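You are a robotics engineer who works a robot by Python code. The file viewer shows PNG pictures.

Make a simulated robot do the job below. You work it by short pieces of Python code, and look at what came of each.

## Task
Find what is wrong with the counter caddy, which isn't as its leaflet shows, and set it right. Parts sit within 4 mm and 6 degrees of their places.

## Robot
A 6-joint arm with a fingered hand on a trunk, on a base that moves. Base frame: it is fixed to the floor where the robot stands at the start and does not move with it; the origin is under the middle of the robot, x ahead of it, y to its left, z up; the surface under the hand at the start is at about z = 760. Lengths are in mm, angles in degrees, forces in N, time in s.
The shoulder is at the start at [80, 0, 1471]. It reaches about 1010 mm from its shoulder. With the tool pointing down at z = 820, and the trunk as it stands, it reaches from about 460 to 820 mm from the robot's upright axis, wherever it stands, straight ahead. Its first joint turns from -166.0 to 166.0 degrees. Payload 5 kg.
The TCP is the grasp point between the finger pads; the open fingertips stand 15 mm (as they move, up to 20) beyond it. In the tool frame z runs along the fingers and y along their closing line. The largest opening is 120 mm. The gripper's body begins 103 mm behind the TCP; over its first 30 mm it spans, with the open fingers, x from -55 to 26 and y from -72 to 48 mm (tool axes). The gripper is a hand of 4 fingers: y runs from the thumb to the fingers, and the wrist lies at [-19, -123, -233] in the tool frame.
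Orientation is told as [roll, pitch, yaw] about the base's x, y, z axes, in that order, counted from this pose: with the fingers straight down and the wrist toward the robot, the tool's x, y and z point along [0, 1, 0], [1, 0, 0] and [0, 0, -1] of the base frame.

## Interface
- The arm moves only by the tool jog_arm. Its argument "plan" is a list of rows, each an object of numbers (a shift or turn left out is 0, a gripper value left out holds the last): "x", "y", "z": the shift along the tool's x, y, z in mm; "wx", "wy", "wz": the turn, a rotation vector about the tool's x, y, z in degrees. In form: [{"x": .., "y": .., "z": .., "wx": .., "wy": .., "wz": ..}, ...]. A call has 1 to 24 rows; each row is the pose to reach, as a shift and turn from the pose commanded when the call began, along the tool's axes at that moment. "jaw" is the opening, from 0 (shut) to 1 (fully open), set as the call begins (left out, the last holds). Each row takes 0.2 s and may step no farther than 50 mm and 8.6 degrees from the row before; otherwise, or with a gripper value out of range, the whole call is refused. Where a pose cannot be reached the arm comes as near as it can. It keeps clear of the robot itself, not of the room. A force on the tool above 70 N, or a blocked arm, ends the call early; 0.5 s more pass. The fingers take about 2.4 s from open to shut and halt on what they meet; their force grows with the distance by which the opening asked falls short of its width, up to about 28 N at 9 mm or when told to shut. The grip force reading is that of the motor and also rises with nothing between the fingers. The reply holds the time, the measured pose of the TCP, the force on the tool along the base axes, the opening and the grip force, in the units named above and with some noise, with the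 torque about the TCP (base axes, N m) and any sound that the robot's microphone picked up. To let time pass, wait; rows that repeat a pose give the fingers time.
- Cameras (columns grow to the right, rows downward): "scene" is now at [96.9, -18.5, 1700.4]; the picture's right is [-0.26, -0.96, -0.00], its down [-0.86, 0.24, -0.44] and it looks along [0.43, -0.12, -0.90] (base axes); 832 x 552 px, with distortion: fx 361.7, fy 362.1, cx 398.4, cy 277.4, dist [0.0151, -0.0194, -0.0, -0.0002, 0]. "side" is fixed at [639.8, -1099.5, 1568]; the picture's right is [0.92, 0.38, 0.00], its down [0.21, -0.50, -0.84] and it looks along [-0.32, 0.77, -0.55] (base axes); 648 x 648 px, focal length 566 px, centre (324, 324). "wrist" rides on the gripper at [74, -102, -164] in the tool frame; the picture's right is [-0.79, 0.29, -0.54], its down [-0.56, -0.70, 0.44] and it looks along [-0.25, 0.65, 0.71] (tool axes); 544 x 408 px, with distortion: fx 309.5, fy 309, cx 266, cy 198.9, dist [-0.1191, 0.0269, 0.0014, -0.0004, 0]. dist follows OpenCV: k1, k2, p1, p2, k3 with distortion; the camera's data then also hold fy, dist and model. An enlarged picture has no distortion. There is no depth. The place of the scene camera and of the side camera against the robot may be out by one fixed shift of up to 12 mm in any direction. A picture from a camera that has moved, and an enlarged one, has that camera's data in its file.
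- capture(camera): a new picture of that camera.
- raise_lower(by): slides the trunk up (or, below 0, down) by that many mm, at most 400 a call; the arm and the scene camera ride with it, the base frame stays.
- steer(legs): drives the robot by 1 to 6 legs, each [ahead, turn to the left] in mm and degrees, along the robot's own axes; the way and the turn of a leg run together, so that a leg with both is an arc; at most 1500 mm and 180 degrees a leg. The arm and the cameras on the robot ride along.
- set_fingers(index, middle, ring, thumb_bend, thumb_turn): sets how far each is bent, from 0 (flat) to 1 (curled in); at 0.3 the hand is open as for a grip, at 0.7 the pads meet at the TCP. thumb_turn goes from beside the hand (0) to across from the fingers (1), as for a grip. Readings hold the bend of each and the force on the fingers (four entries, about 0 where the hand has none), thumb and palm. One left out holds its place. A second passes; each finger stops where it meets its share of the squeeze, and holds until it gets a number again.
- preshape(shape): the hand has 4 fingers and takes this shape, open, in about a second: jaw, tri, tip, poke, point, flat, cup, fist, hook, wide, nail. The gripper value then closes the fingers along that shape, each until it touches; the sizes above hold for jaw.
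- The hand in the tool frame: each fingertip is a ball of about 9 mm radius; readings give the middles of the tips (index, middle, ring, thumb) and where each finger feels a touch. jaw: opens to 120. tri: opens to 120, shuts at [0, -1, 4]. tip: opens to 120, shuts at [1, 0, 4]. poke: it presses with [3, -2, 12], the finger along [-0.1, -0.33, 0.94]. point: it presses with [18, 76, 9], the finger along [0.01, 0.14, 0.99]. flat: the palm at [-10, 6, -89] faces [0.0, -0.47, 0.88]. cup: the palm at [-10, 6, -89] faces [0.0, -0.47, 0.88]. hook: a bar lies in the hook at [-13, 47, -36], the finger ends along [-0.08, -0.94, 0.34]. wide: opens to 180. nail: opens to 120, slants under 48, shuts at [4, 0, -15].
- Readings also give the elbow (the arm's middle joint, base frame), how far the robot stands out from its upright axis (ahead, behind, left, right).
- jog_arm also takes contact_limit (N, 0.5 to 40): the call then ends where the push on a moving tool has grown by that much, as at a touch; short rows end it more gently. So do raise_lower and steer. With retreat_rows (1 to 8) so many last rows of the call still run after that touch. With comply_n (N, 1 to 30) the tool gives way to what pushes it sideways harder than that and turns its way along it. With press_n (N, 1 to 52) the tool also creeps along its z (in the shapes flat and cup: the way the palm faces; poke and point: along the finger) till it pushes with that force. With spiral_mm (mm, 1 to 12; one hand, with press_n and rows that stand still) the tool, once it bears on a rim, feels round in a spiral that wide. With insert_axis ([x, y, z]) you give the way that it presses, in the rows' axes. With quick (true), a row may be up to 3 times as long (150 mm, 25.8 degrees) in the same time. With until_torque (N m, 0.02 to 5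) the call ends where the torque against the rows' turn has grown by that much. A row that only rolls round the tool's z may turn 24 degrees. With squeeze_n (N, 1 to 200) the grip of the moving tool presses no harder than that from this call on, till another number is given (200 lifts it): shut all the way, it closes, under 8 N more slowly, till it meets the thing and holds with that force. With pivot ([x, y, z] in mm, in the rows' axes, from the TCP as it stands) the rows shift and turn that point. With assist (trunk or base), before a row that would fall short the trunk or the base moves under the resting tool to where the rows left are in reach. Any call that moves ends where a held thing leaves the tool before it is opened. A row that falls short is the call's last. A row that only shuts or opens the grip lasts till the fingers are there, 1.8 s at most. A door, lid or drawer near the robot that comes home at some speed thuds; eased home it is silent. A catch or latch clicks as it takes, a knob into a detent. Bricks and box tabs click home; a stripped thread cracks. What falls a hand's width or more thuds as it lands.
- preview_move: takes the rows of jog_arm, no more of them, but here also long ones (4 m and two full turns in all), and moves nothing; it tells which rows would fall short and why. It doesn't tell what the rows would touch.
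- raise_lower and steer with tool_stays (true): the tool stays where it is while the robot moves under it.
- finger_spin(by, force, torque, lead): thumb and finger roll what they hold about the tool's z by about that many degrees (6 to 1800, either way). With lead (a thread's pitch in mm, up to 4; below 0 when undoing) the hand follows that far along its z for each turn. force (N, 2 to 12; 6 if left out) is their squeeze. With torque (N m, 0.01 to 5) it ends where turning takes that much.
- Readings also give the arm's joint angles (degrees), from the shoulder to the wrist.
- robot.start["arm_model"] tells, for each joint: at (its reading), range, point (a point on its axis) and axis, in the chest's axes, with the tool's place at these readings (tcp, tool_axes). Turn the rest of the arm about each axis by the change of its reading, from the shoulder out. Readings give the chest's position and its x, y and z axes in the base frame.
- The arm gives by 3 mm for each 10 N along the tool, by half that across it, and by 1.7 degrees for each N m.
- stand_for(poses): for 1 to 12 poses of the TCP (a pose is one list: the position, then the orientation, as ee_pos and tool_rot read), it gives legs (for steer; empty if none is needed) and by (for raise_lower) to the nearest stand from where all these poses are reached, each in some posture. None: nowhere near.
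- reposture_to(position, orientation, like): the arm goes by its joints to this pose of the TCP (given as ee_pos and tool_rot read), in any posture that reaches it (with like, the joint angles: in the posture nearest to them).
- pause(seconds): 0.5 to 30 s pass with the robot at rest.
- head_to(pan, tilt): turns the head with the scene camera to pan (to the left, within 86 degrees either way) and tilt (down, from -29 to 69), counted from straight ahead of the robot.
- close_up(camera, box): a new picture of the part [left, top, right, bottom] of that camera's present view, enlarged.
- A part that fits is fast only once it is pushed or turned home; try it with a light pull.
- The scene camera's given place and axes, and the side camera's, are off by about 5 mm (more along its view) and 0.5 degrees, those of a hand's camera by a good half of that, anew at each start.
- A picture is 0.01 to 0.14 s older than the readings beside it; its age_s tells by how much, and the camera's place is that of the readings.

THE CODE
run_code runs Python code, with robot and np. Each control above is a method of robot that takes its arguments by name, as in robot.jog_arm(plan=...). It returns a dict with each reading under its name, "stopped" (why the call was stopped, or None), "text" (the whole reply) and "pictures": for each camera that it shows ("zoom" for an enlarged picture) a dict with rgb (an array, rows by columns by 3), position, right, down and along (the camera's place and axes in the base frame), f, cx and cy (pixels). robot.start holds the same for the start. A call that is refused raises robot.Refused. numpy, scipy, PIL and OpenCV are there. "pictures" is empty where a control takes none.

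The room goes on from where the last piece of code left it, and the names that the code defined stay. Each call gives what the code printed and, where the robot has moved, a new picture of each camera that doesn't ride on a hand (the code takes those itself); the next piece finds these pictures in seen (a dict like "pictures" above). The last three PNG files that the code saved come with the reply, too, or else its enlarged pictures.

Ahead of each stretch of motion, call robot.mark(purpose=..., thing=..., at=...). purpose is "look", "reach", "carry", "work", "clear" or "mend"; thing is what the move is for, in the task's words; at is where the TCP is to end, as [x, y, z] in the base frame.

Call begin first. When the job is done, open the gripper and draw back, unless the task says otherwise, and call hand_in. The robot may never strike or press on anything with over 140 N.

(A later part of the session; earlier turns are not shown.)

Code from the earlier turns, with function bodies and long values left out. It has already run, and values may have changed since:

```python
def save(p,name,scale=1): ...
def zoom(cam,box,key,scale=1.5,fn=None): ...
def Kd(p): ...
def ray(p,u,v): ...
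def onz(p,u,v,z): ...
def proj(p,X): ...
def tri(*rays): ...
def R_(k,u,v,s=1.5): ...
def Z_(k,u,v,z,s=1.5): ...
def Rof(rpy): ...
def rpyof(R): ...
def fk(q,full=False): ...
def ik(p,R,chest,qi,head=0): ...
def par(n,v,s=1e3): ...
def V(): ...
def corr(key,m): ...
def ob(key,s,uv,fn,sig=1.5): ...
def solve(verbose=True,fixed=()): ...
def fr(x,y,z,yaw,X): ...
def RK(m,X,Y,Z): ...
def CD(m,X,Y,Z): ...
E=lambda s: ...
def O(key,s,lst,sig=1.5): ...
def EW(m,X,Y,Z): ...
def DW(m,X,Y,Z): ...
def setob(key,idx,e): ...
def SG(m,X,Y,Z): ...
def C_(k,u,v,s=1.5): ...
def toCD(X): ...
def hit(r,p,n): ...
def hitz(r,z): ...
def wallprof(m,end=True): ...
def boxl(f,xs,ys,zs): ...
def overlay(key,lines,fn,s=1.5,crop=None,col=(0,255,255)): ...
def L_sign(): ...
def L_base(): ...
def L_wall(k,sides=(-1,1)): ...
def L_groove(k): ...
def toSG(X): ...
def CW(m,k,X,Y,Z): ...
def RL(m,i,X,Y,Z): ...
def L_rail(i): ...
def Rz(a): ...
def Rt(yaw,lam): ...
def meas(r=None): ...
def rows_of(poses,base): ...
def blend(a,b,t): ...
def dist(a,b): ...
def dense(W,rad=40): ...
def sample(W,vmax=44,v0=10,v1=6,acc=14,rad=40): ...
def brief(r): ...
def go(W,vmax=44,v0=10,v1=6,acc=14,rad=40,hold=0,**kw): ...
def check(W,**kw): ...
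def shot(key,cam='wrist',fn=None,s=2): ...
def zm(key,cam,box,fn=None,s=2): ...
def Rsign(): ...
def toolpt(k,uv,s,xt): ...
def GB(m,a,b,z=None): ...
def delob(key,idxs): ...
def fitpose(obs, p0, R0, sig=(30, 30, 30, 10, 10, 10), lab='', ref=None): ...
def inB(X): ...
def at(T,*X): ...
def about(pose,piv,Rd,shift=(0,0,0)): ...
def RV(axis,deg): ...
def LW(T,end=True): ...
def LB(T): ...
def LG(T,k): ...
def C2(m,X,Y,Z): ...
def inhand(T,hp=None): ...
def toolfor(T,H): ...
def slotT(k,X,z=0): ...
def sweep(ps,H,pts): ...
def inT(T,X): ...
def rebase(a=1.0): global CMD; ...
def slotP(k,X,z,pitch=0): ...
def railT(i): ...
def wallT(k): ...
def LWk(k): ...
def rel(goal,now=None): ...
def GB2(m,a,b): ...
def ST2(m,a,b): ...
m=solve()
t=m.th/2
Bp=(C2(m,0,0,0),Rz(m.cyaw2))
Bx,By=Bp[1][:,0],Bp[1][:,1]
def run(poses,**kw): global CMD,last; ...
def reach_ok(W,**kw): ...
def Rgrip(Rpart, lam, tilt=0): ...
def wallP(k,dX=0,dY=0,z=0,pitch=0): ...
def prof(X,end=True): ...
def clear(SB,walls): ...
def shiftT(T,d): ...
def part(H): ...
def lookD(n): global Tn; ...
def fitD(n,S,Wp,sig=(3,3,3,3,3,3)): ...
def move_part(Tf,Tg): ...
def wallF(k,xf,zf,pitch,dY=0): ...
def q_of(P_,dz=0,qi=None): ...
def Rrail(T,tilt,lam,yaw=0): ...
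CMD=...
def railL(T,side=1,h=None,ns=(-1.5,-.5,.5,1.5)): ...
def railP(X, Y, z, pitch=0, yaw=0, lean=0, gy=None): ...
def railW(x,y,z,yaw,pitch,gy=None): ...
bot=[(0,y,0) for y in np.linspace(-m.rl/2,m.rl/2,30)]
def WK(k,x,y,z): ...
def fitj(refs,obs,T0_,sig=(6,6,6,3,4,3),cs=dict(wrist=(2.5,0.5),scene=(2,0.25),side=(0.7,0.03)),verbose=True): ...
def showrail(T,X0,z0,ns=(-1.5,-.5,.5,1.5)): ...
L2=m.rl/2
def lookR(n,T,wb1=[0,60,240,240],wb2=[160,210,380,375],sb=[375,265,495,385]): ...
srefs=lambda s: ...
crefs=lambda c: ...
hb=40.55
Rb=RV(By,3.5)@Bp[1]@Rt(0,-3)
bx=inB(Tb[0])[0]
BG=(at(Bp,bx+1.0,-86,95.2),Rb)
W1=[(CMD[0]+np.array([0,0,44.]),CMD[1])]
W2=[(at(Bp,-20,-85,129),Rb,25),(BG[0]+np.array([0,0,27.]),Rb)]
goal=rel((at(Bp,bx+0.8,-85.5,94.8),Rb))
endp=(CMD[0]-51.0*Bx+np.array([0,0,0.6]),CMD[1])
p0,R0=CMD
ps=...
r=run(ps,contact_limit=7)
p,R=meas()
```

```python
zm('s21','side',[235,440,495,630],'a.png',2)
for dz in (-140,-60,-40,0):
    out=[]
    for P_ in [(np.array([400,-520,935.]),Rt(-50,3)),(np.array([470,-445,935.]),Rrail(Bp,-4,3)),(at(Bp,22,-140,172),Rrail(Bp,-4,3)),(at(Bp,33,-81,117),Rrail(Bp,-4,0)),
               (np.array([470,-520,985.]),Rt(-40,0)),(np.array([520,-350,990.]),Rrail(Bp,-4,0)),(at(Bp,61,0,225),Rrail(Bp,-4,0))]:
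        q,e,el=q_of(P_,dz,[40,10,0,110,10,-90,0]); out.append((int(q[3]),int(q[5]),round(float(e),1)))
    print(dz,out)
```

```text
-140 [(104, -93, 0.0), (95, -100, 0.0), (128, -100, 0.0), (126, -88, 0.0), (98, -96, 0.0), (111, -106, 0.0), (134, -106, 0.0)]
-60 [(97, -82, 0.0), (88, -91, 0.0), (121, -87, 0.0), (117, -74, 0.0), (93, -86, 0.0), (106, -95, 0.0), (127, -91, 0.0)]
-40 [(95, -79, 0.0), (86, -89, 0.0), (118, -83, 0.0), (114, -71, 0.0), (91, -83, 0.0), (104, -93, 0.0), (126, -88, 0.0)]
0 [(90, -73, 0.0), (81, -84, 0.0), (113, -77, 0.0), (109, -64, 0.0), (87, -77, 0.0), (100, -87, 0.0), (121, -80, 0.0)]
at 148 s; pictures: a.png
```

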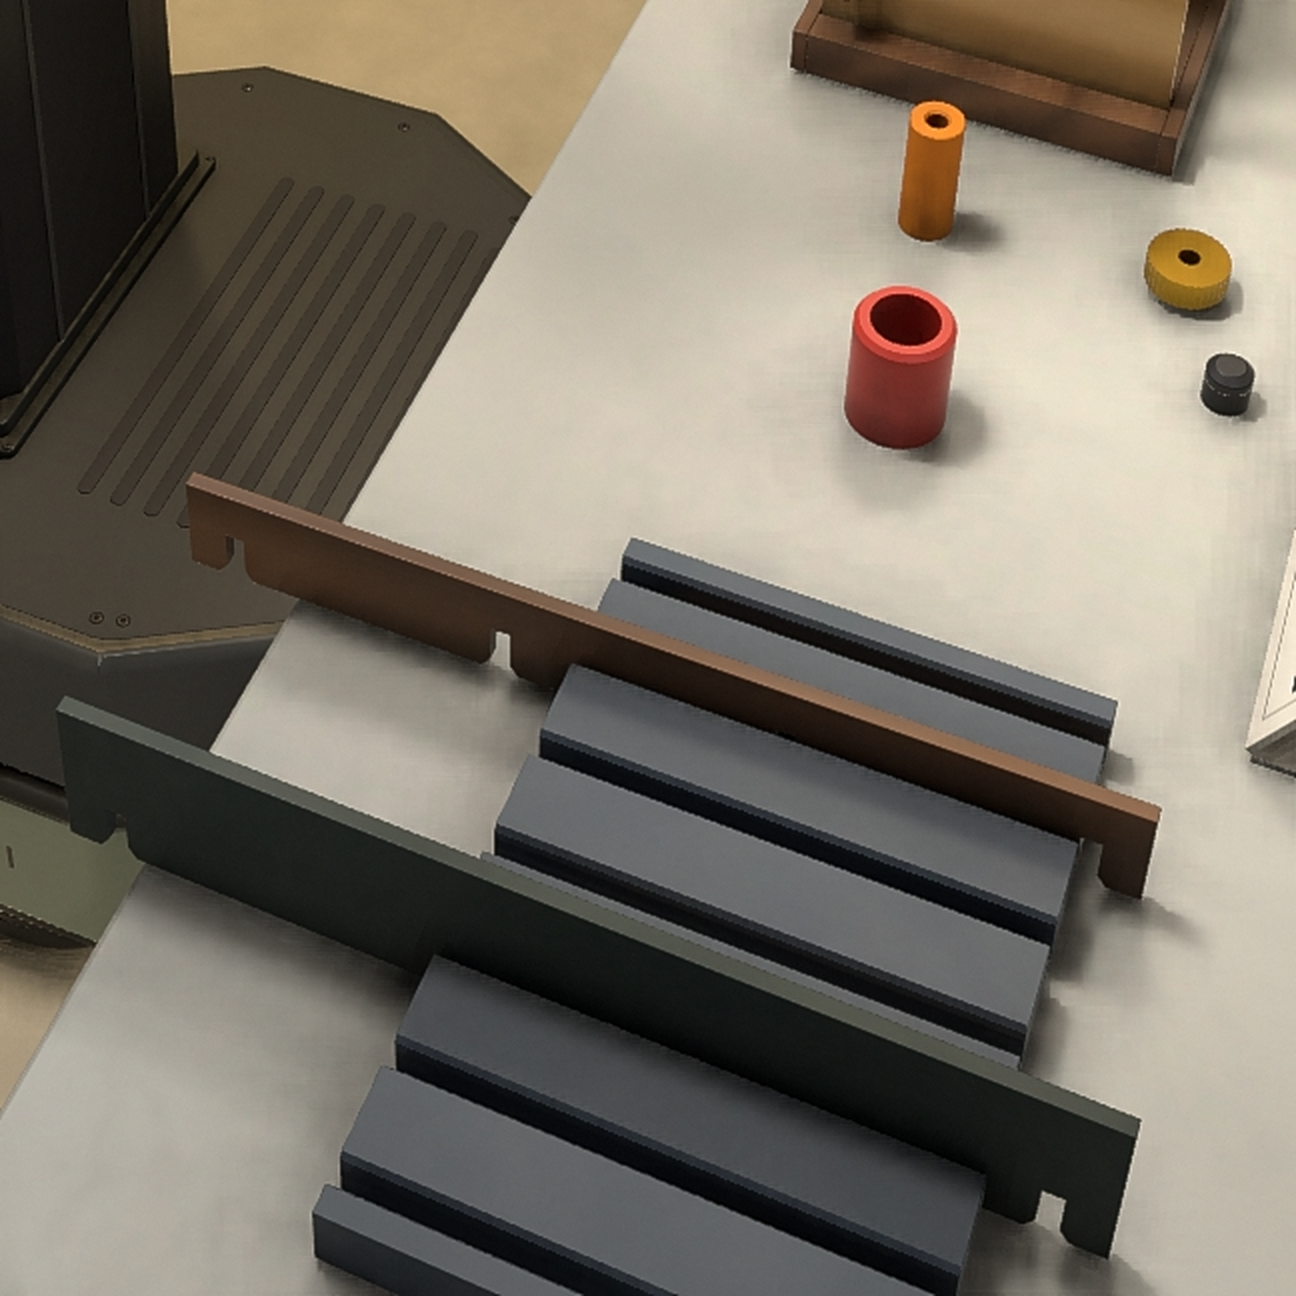

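```python
Tr=fitpose([('s21',2,(187,485),(t,-L2,m.rh)),('s21',2,(192,560),(t,-L2,0),3),('s21',2,(1158,821),(t,L2,m.rh)),('s21',2,(1140,898),(t,L2,0))],*slotT(2,24),sig=(10,0.4,0.3,1,0.1,0.3),ref=slotT(2,24)[1])
Ts5=fitpose([('s21',2,(57,710),(t,-L2,m.sh_)),('s21',2,(70,829),(t,-L2,0),3),('s21',2,(1136,1137),(t,L2,m.sh_)),('s21',2,(1108,1258),(t,L2,0))],*slotT(5,40),sig=(10,0.4,0.3,1,0.1,0.3),ref=slotT(5,40)[1])
Rf=Rrail(Tr,-3.7,0,0.5)
BGr=(at(Tr,0,-80,m.rh-9.0)-Rf@np.array([0,-0.3,3.8]),Rf)
print(BGr[0],rpyof(Rf))
robot.mark(purpose='carry',thing='sugar box in the counter caddy',at=(CMD[0]-1.4*Bx).tolist())
r=run([(CMD[0]-1.4*Bx,CMD[1])],contact_limit=6)
robot.mark(purpose='clear',thing='sugar box in the counter caddy',at=(CMD[0]+np.array([0,0,60])).tolist())
p0,R0=CMD
ps=[tuple(CMD)]*2+sample([tuple(CMD),(p0+np.array([0,0,34.]),R0)],20,6,20,8,10)
r=run(ps,jaw=0.77,squeeze_n=26)
p0,R0=CMD
Wr=[(p0+np.array([-15,0,62.]),R0,30),(np.array([440,-300,945.]),Rrail(Bp,-2,0,-35),70),(BGr[0]+np.array([0,20,100.]),Rf,50),(BGr[0]+np.array([0,0,30.]),Rf)]
print(reach_ok(Wr))
zm('s22','side',[390,275,520,405],'b0.png',2)
overlay('s22',boxl(lambda *a:at(Bp,*a),(-14.2-hb,-14.2+hb),(-99.3-hb,-99.3+hb),(96.5,96.6)),'b.png',2)
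```

```text
p [ 464.1 -525.8  765.5] rot xyz [0.49, -0.03, 0.12] sd [0.37, 0.35, 0.3, 0.72, 0.1, 0.15] res [1.4, 0.7, 0.2, 1.0]
 p [ 477.  -639.3  765.7] rot xyz [0.1, 0.01, -0.39] sd [0.33, 0.32, 0.29, 0.46, 0.1, 0.13] res [1.5, 0.6, 0.6, 0.4]
[ 384.1 -524.9  799.6] [  0.   -3.2 -90.4]
t 148.2 stop None p [ 487.9 -109.4  857. ] err [ 1.5  0.9 -1.1] [-0.0, -0.1, -0.06] F [0.6, -0.2, -0.1] M [-0.03, 0.0, 0.04] open 78.2 grip 7.7 ff [2.7, 4.2, 0.0, 0.1, 6.7, 0.0] chest [0.5, -0.6, 1330.9] {}
t 150.5 stop None p [ 487.3 -110.   892.1] err [0.9 0.3 0. ] [-0.0, -0.1, -0.06] F [0.4, -0.5, -0.9] M [0.0, 0.01, -0.01] open 92.7 grip 0.0 ff [0.1, 0.0, 0.1, 0.0, 0.0, 0.0] chest [0.4, -0.6, 1330.9] {}
17 rows: every row is in reach
True
at 150 s; pictures: scene, side, b0.png, b.png
```

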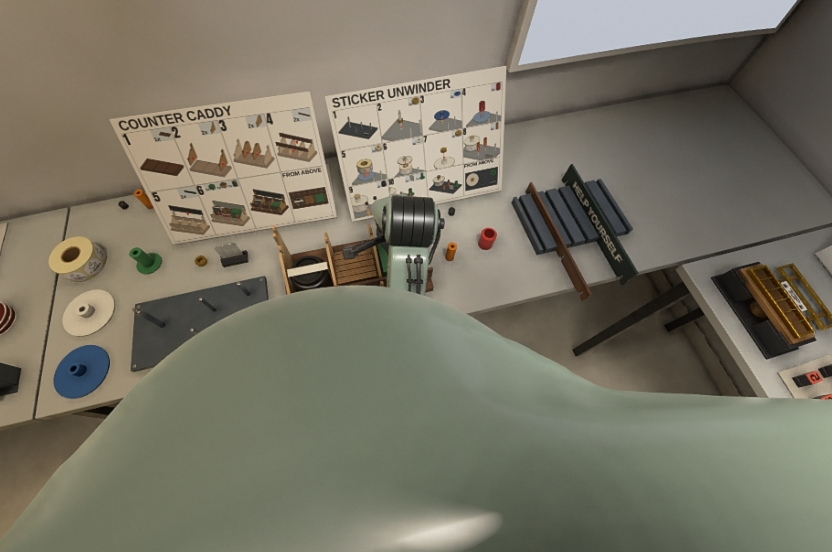

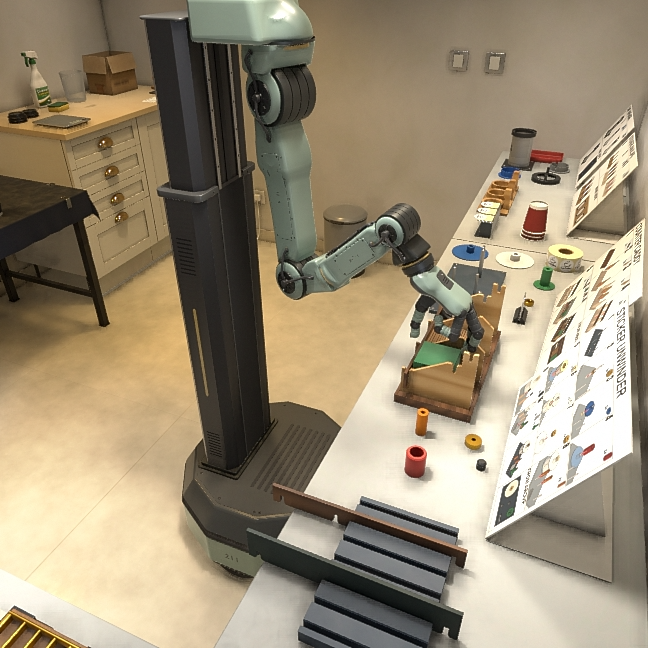

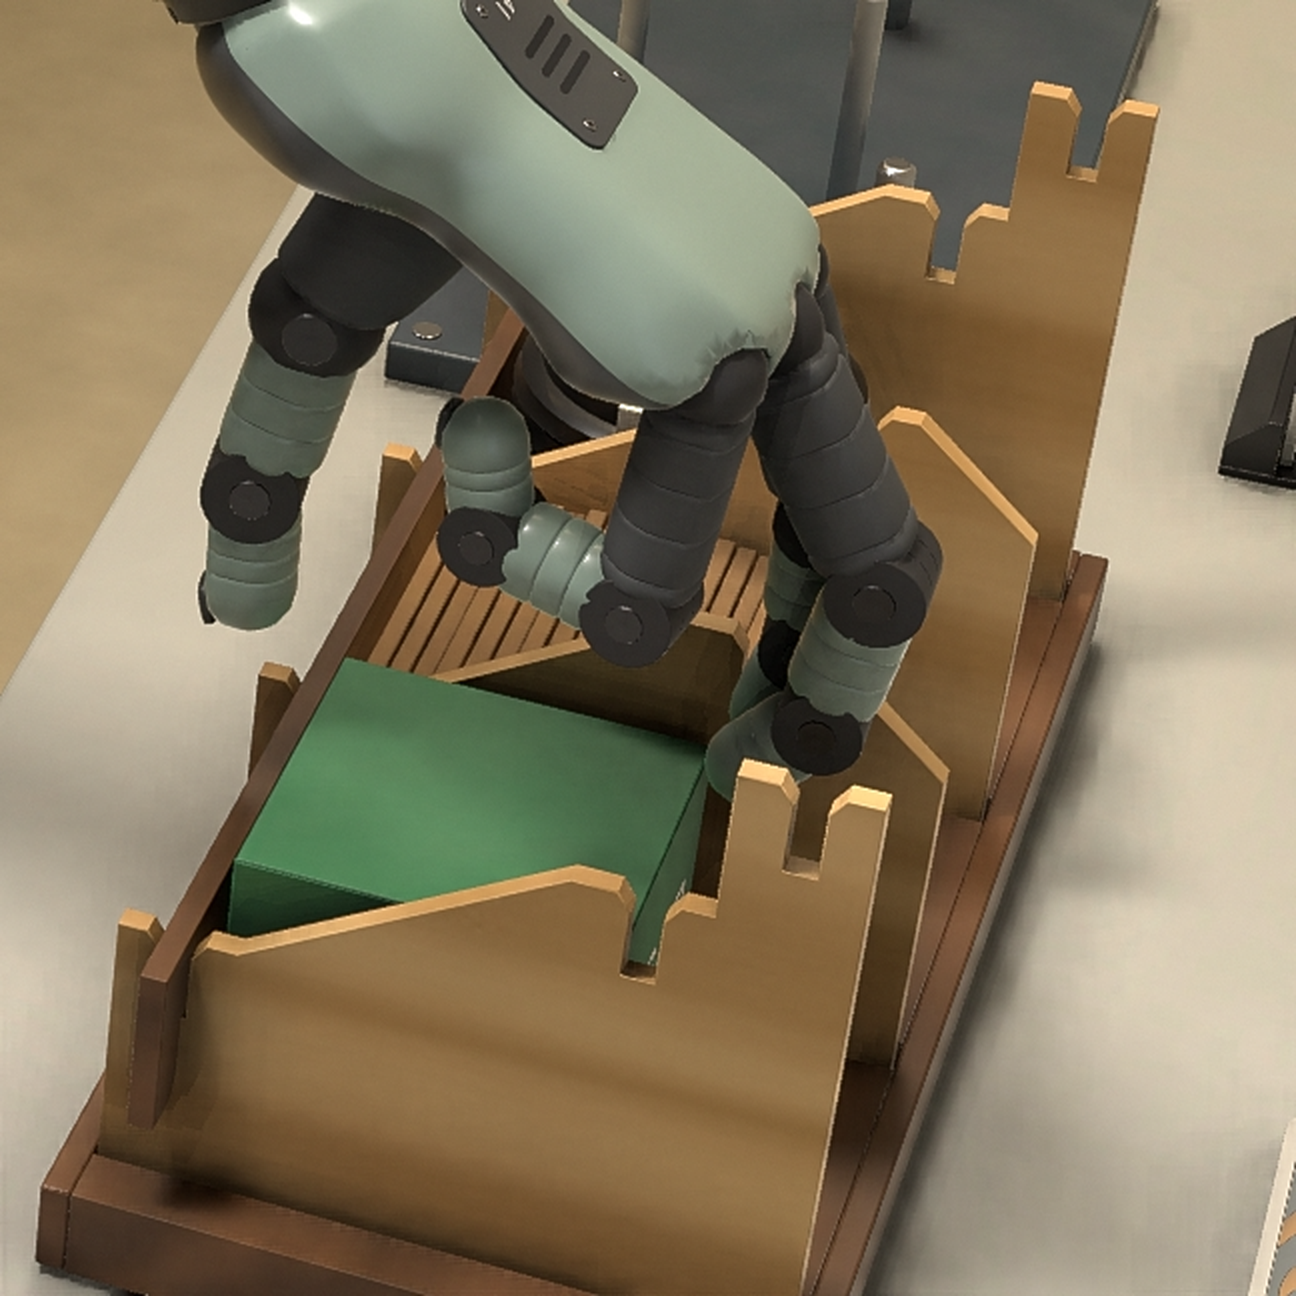

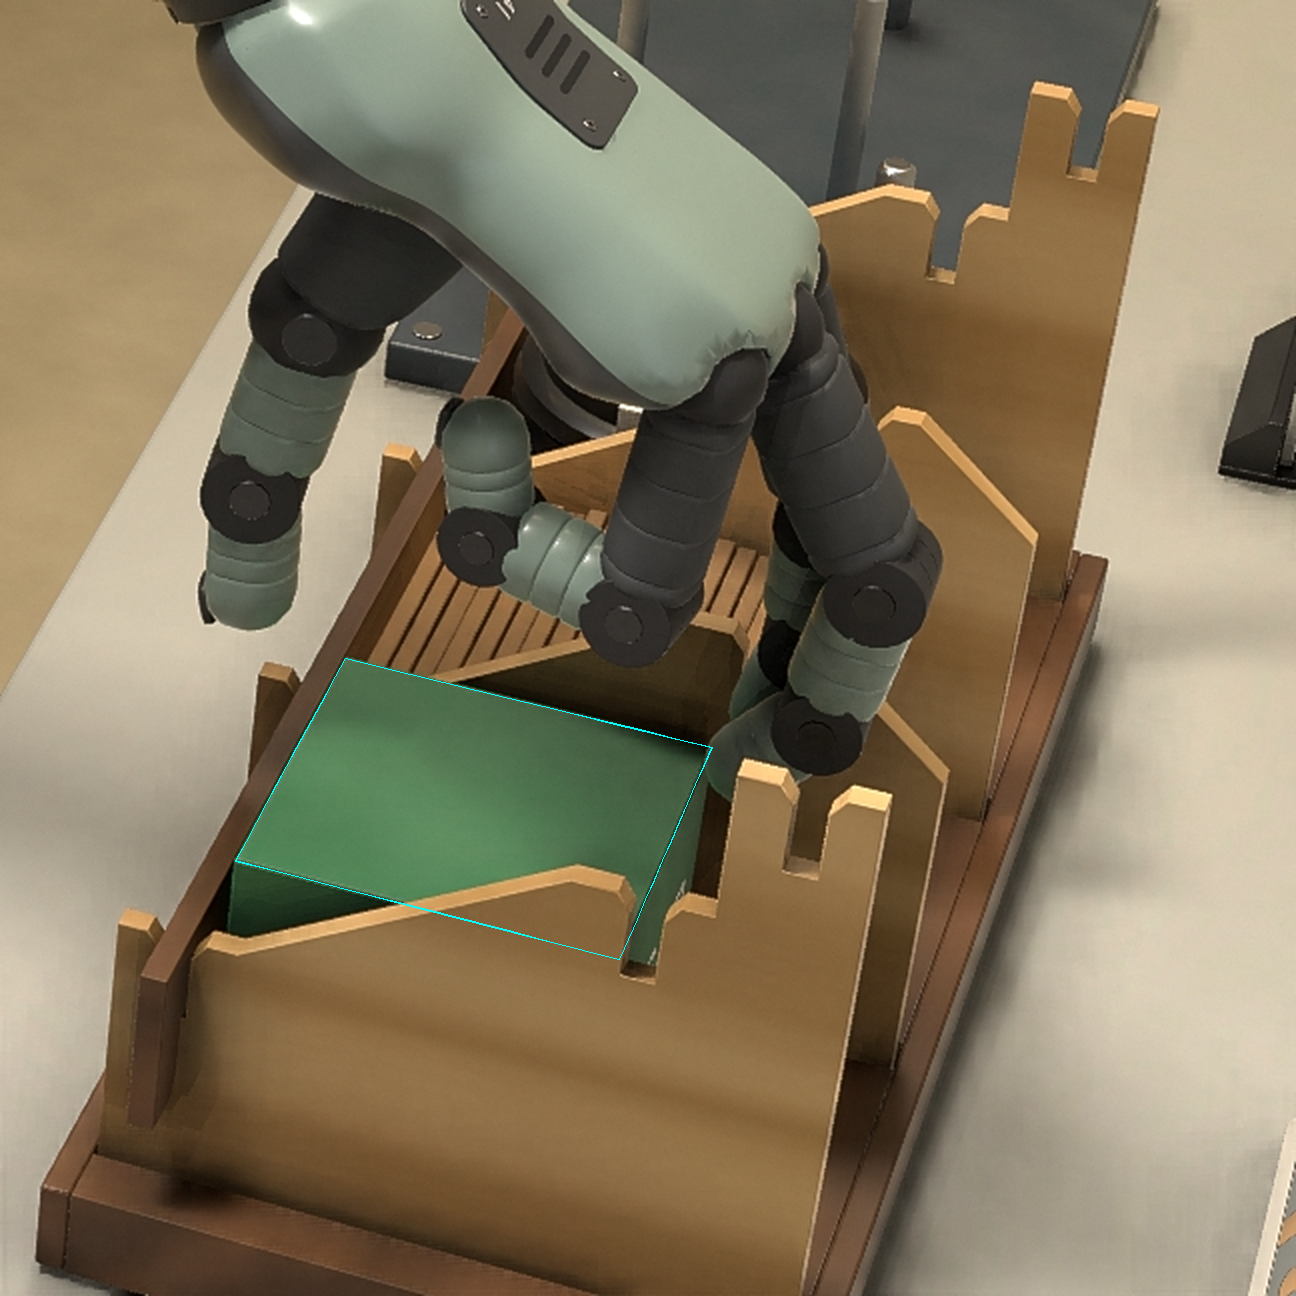

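```python
robot.mark(purpose='reach',thing='back rail of the counter caddy (in the rack)',at=BGr[0].tolist())
p0,R0=CMD
Wr=[(p0+np.array([-15,0,62.]),R0,25),(np.array([440,-300,945.]),Rrail(Bp,-2,0,-35),70),(BGr[0]+np.array([0,4,85.]),Rf,45),(BGr[0]+np.array([1,0,0.5]),Rf)]
assert reach_ok(Wr,vmax=46,v0=14,v1=4,acc=8)
r=go(Wr,vmax=46,v0=14,v1=4,acc=8,jaw=0.2)
p,R=meas(); print(inT(Tr,p))
if not r['stopped'] and abs(inT(Tr,p)[0])<3 and 31<inT(Tr,p)[2]<36.5:
    r=run([tuple(CMD)]*2,jaw=0,squeeze_n=26)
print(r['text'])
for k in r['touch']:
    if k is not None and not isinstance(k,str): print(inT(Tr,meas()[0]+meas()[1]@np.array(k,float)))
zm('w23','wrist',[0,100,440,408],'a0.png',2.2)
zm('s23','side',[235,440,495,630],'b0.png',2)
zm('c23','scene',[265,200,445,319],'c.png',2)
overlay('w23',railL(Tr,-1),'a.png',2.2)
overlay('s23',railL(Tr,1),'b.png',2)
```

```text
19 rows: every row is in reach
t 154.7 stop None p [ 384.5 -523.9  798.2] err [-0.6  1.  -1.9] [-0.09, 0.02, -0.24] F [0.3, 0.0, 0.1] M [-0.03, -0.03, 0.01] open 23.7 grip 0.1 ff [0.1, 0.1, 0.0, 0.0, 0.1, 0.0] chest [0.3, -0.6, 1330.9] {}
[ -1.  -79.6  32.7]
t 156.6 stop None p [ 384.6 -524.   798.2] err [-0.5  0.9 -1.9] [-0.09, 0.02, -0.14] F [-0.4, 0.4, -0.3] M [-0.01, 0.01, 0.03] open 1.7 grip 26.1 ff [11.0, 12.4, 0.0, 0.1, 23.5, 0.0] chest [0.3, -0.7, 1330.9] {}
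time: 156.6
ee_pos: [384.6, -524.0, 798.2]
tool_rot: [0.0, -3.3, -90.5]
wrist_force: [-0.4, 0.4, -0.3]
mean force: [0.09, 0.11, -0.02]
moment: [-0.01, 0.01, 0.03]
opening: 1.7
grasp_force: 26.1
shape: tri
bend: [0.7, 0.7, 0.99, 0.7, 1.0]
finger forces: [11.0, 12.4, 0.0, 0.1, 23.5, 0.0]
fingertips: [[9.7, 10.2, 5.1], [-11.0, 10.3, 3.4], [-32.7, -7.5, -72.9], [0.1, -9.5, 2.5]]
touch: [[11.3, 4.2, 3.4], [-11.0, 4.3, 4.3], -, [0.1, -1.9, 4.1]]
joint angles: [53.6, 15.9, 0.0, 93.1, -23.5, -76.2, 35.7]
elbow: [169.1, -119.4, 948.5]
joints allow a turn about the tool's z of: [110.0, -160.0]
trunk travel left (down, up): [-610.0, 230.0]
robot x, y, heading: [-4.5, 0.4, 0.3]
stands out: [477.0, 296.0, 338.0, 583.0]
chest position: [0.3, -0.7, 1330.9]
chest axes: [[1.0, 0.0, 0.0], [0.0, 1.0, 0.0001], [0.0, -0.0001, 1.0]]
head pan, tilt: [-15.4, 63.6]
[  3.5 -68.2  29.6]
[  3.8 -90.5  28.7]
[ -2.5 -79.4  28.5]
at 157 s; pictures: scene, side, c.png, a.png, b.png
```

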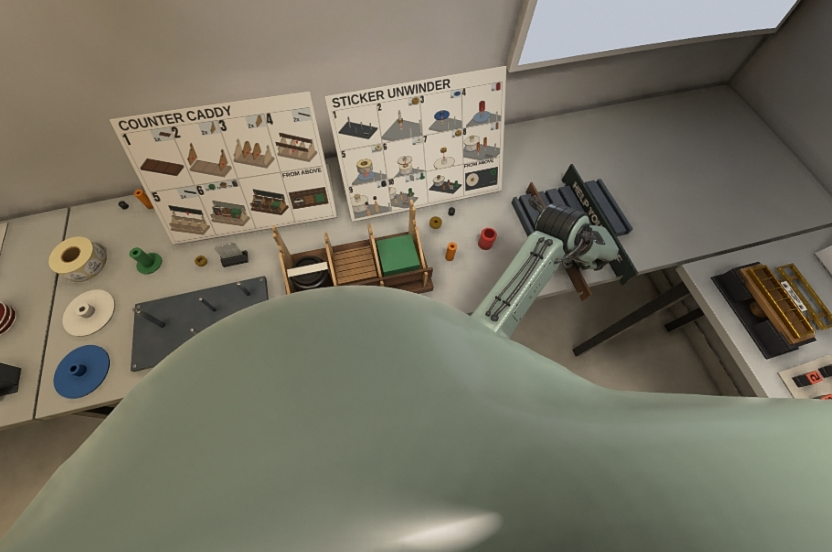

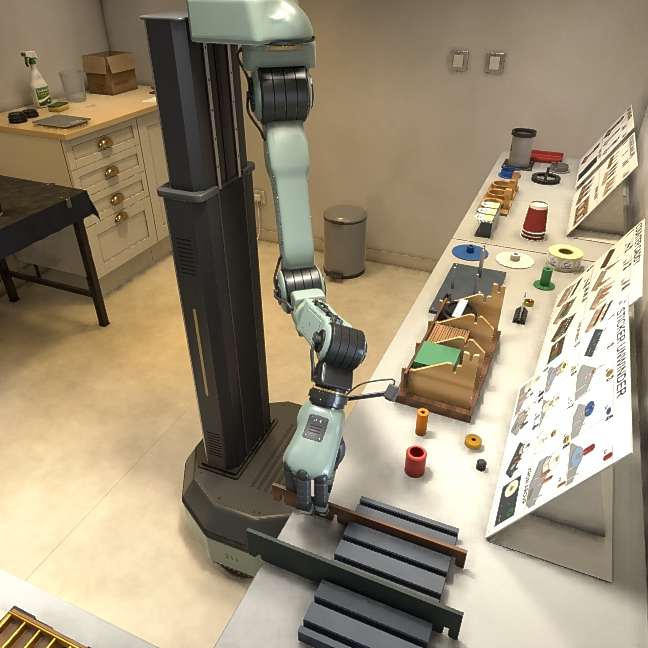

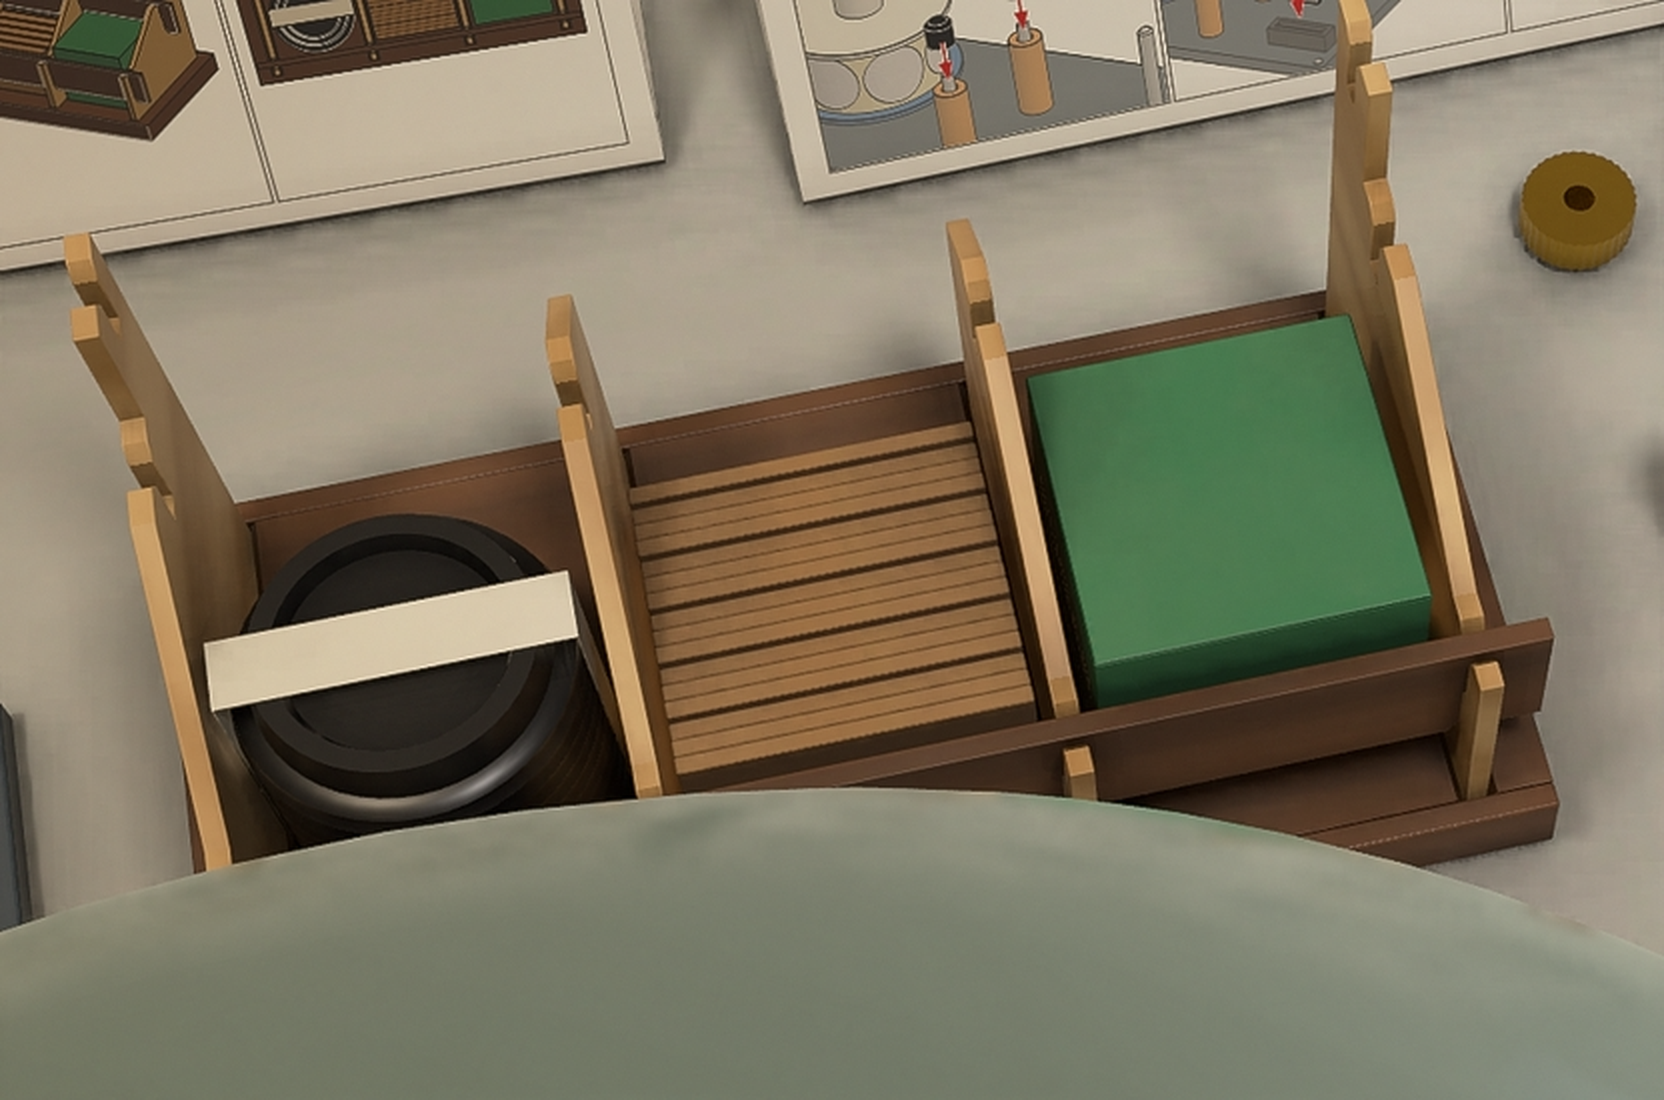

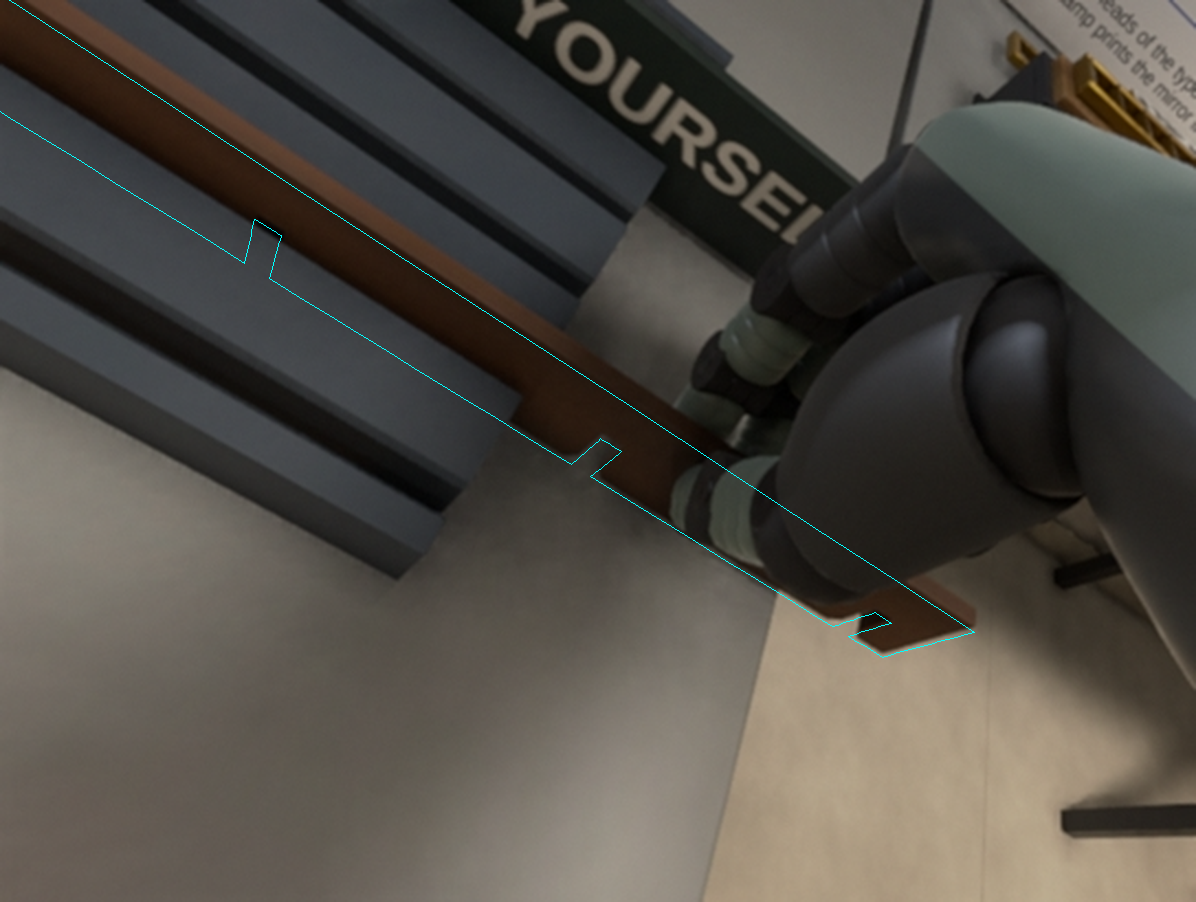

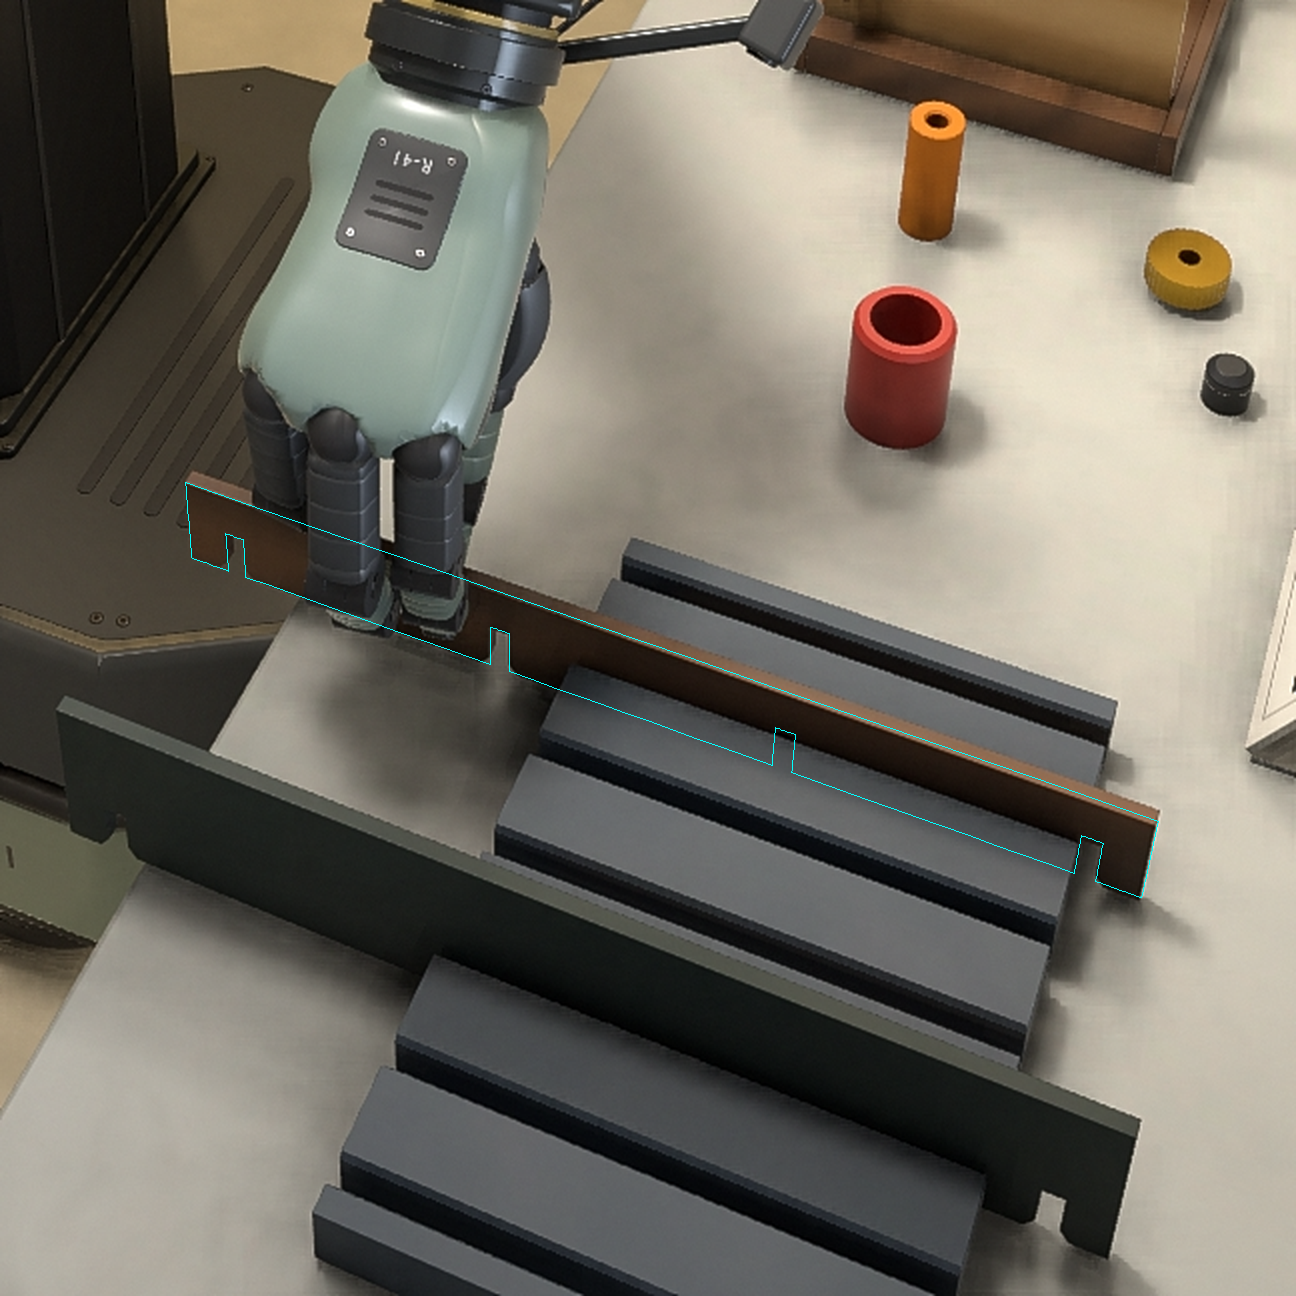

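```python
Tr2=shiftT(Tr,[0.2,0,0])
Hr=inhand(Tr2); gY=inT(Tr2,meas()[0])[1]; print(gY)
g0=at(Tr2,0,gY,0); y0=m.ryaw-89.9
Wc=[(CMD[0]+np.array([0,0,30.]),CMD[1],10),
    toolfor(railW(g0[0],g0[1]+2,80,y0+4,3),Hr)+(25,),
    toolfor(railW(420,-505,128,-52,3.5),Hr)+(60,),
    toolfor(railW(490,-445,150,-1,3.5),Hr)+(40,),
    toolfor(railP(13,-50,150,3.5),Hr)+(30,),
    toolfor(railP(23,0,139,3.2),Hr)]
ps=dense([tuple(CMD)]+Wc)
S_=sweep(ps,Hr,bot).reshape(-1,3); SB=np.array([inB(x) for x in S_])
c=clear(SB,[0,1,2,3]); print('walls',c)
s=(SB[:,1]>-165)&(SB[:,1]<175); print('over caddy X',SB[s,0].min(),SB[s,0].max(),'z',SB[s,2].min())
s2=(S_[:,1]>-450)&(S_[:,1]<-200); print('between z',S_[s2,2].min()-m.tz,'x max',S_[s2,0].max())
ok=reach_ok(Wc,vmax=46,v0=5,v1=6,acc=10)
ps=sample([tuple(CMD)]+Wc,47,5,6,10,40); print(len(ps))
if ok and min(c)>10 and SB[s,0].max()<30:
    robot.mark(purpose='carry',thing='back rail of the counter caddy',at=toolfor(railP(m.n2,0,83.8),Hr)[0].tolist())
    r=run(ps)
    Tn=part(Hr)
    zm('w24a','wrist',[0,40,240,220],'a.png',2.2)
    zm('w24b','wrist',[160,190,400,370],'b.png',2.2)
    zm('s24','side',[405,255,535,385],'c.png',2)
    zm('c24','scene',[265,200,445,319],None,2)
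    print(r['text'])
```

```text
-79.71954046910624
walls [28.3, 22.5, 17.3, 11.5]
over caddy X -1.3274972227927977 23.00000000000004 z 134.74646522805403
between z 111.58531120975601 x max 634.9087203802355
24 rows: every row is in reach
24
t 161.7 stop None p [ 522.5 -105.7  933.3] err [-0.7  0.9 -0.1] [-0.08, 0.1, -0.13] F [-0.2, 0.6, 0.1] M [-0.07, 0.04, 0.02] open 1.6 grip 26.0 ff [11.7, 12.5, 0.0, 0.1, 24.1, 0.1] chest [0.4, -0.4, 1330.9] {}
time: 161.7
ee_pos: [522.5, -105.7, 933.3]
tool_rot: [3.1, -3.7, -2.1]
wrist_force: [-0.2, 0.6, 0.1]
moment: [-0.07, 0.04, 0.02]
opening: 1.6
grasp_force: 26.0
shape: tri
bend: [0.69, 0.7, 1.0, 0.7, 1.0]
finger forces: [11.7, 12.5, 0.0, 0.1, 24.1, 0.1]
fingertips: [[10.8, 10.8, 4.8], [-11.0, 10.3, 3.4], [-33.3, -4.6, -77.1], [0.1, -9.5, 2.5]]
touch: [[11.7, 4.7, 3.5], [-11.2, 3.6, 4.0], -, [0.0, -2.3, 3.4]]
joint angles: [23.7, 5.3, 0.0, 132.7, 16.6, -99.7, -12.2]
elbow: [149.9, -30.9, 928.6]
joints allow a turn about the tool's z of: [60.0, -50.0]
trunk travel left (down, up): [-610.0, 230.0]
robot x, y, heading: [-4.5, 0.4, 0.3]
stands out: [580.0, 296.0, 338.0, 338.0]
chest position: [0.4, -0.4, 1330.9]
chest axes: [[1.0, 0.0, -0.0001], [0.0, 1.0, -0.0001], [0.0001, 0.0001, 1.0]]
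head pan, tilt: [-15.4, 63.6]
at 162 s; pictures: scene, side, a.png, b.png, c.png
```

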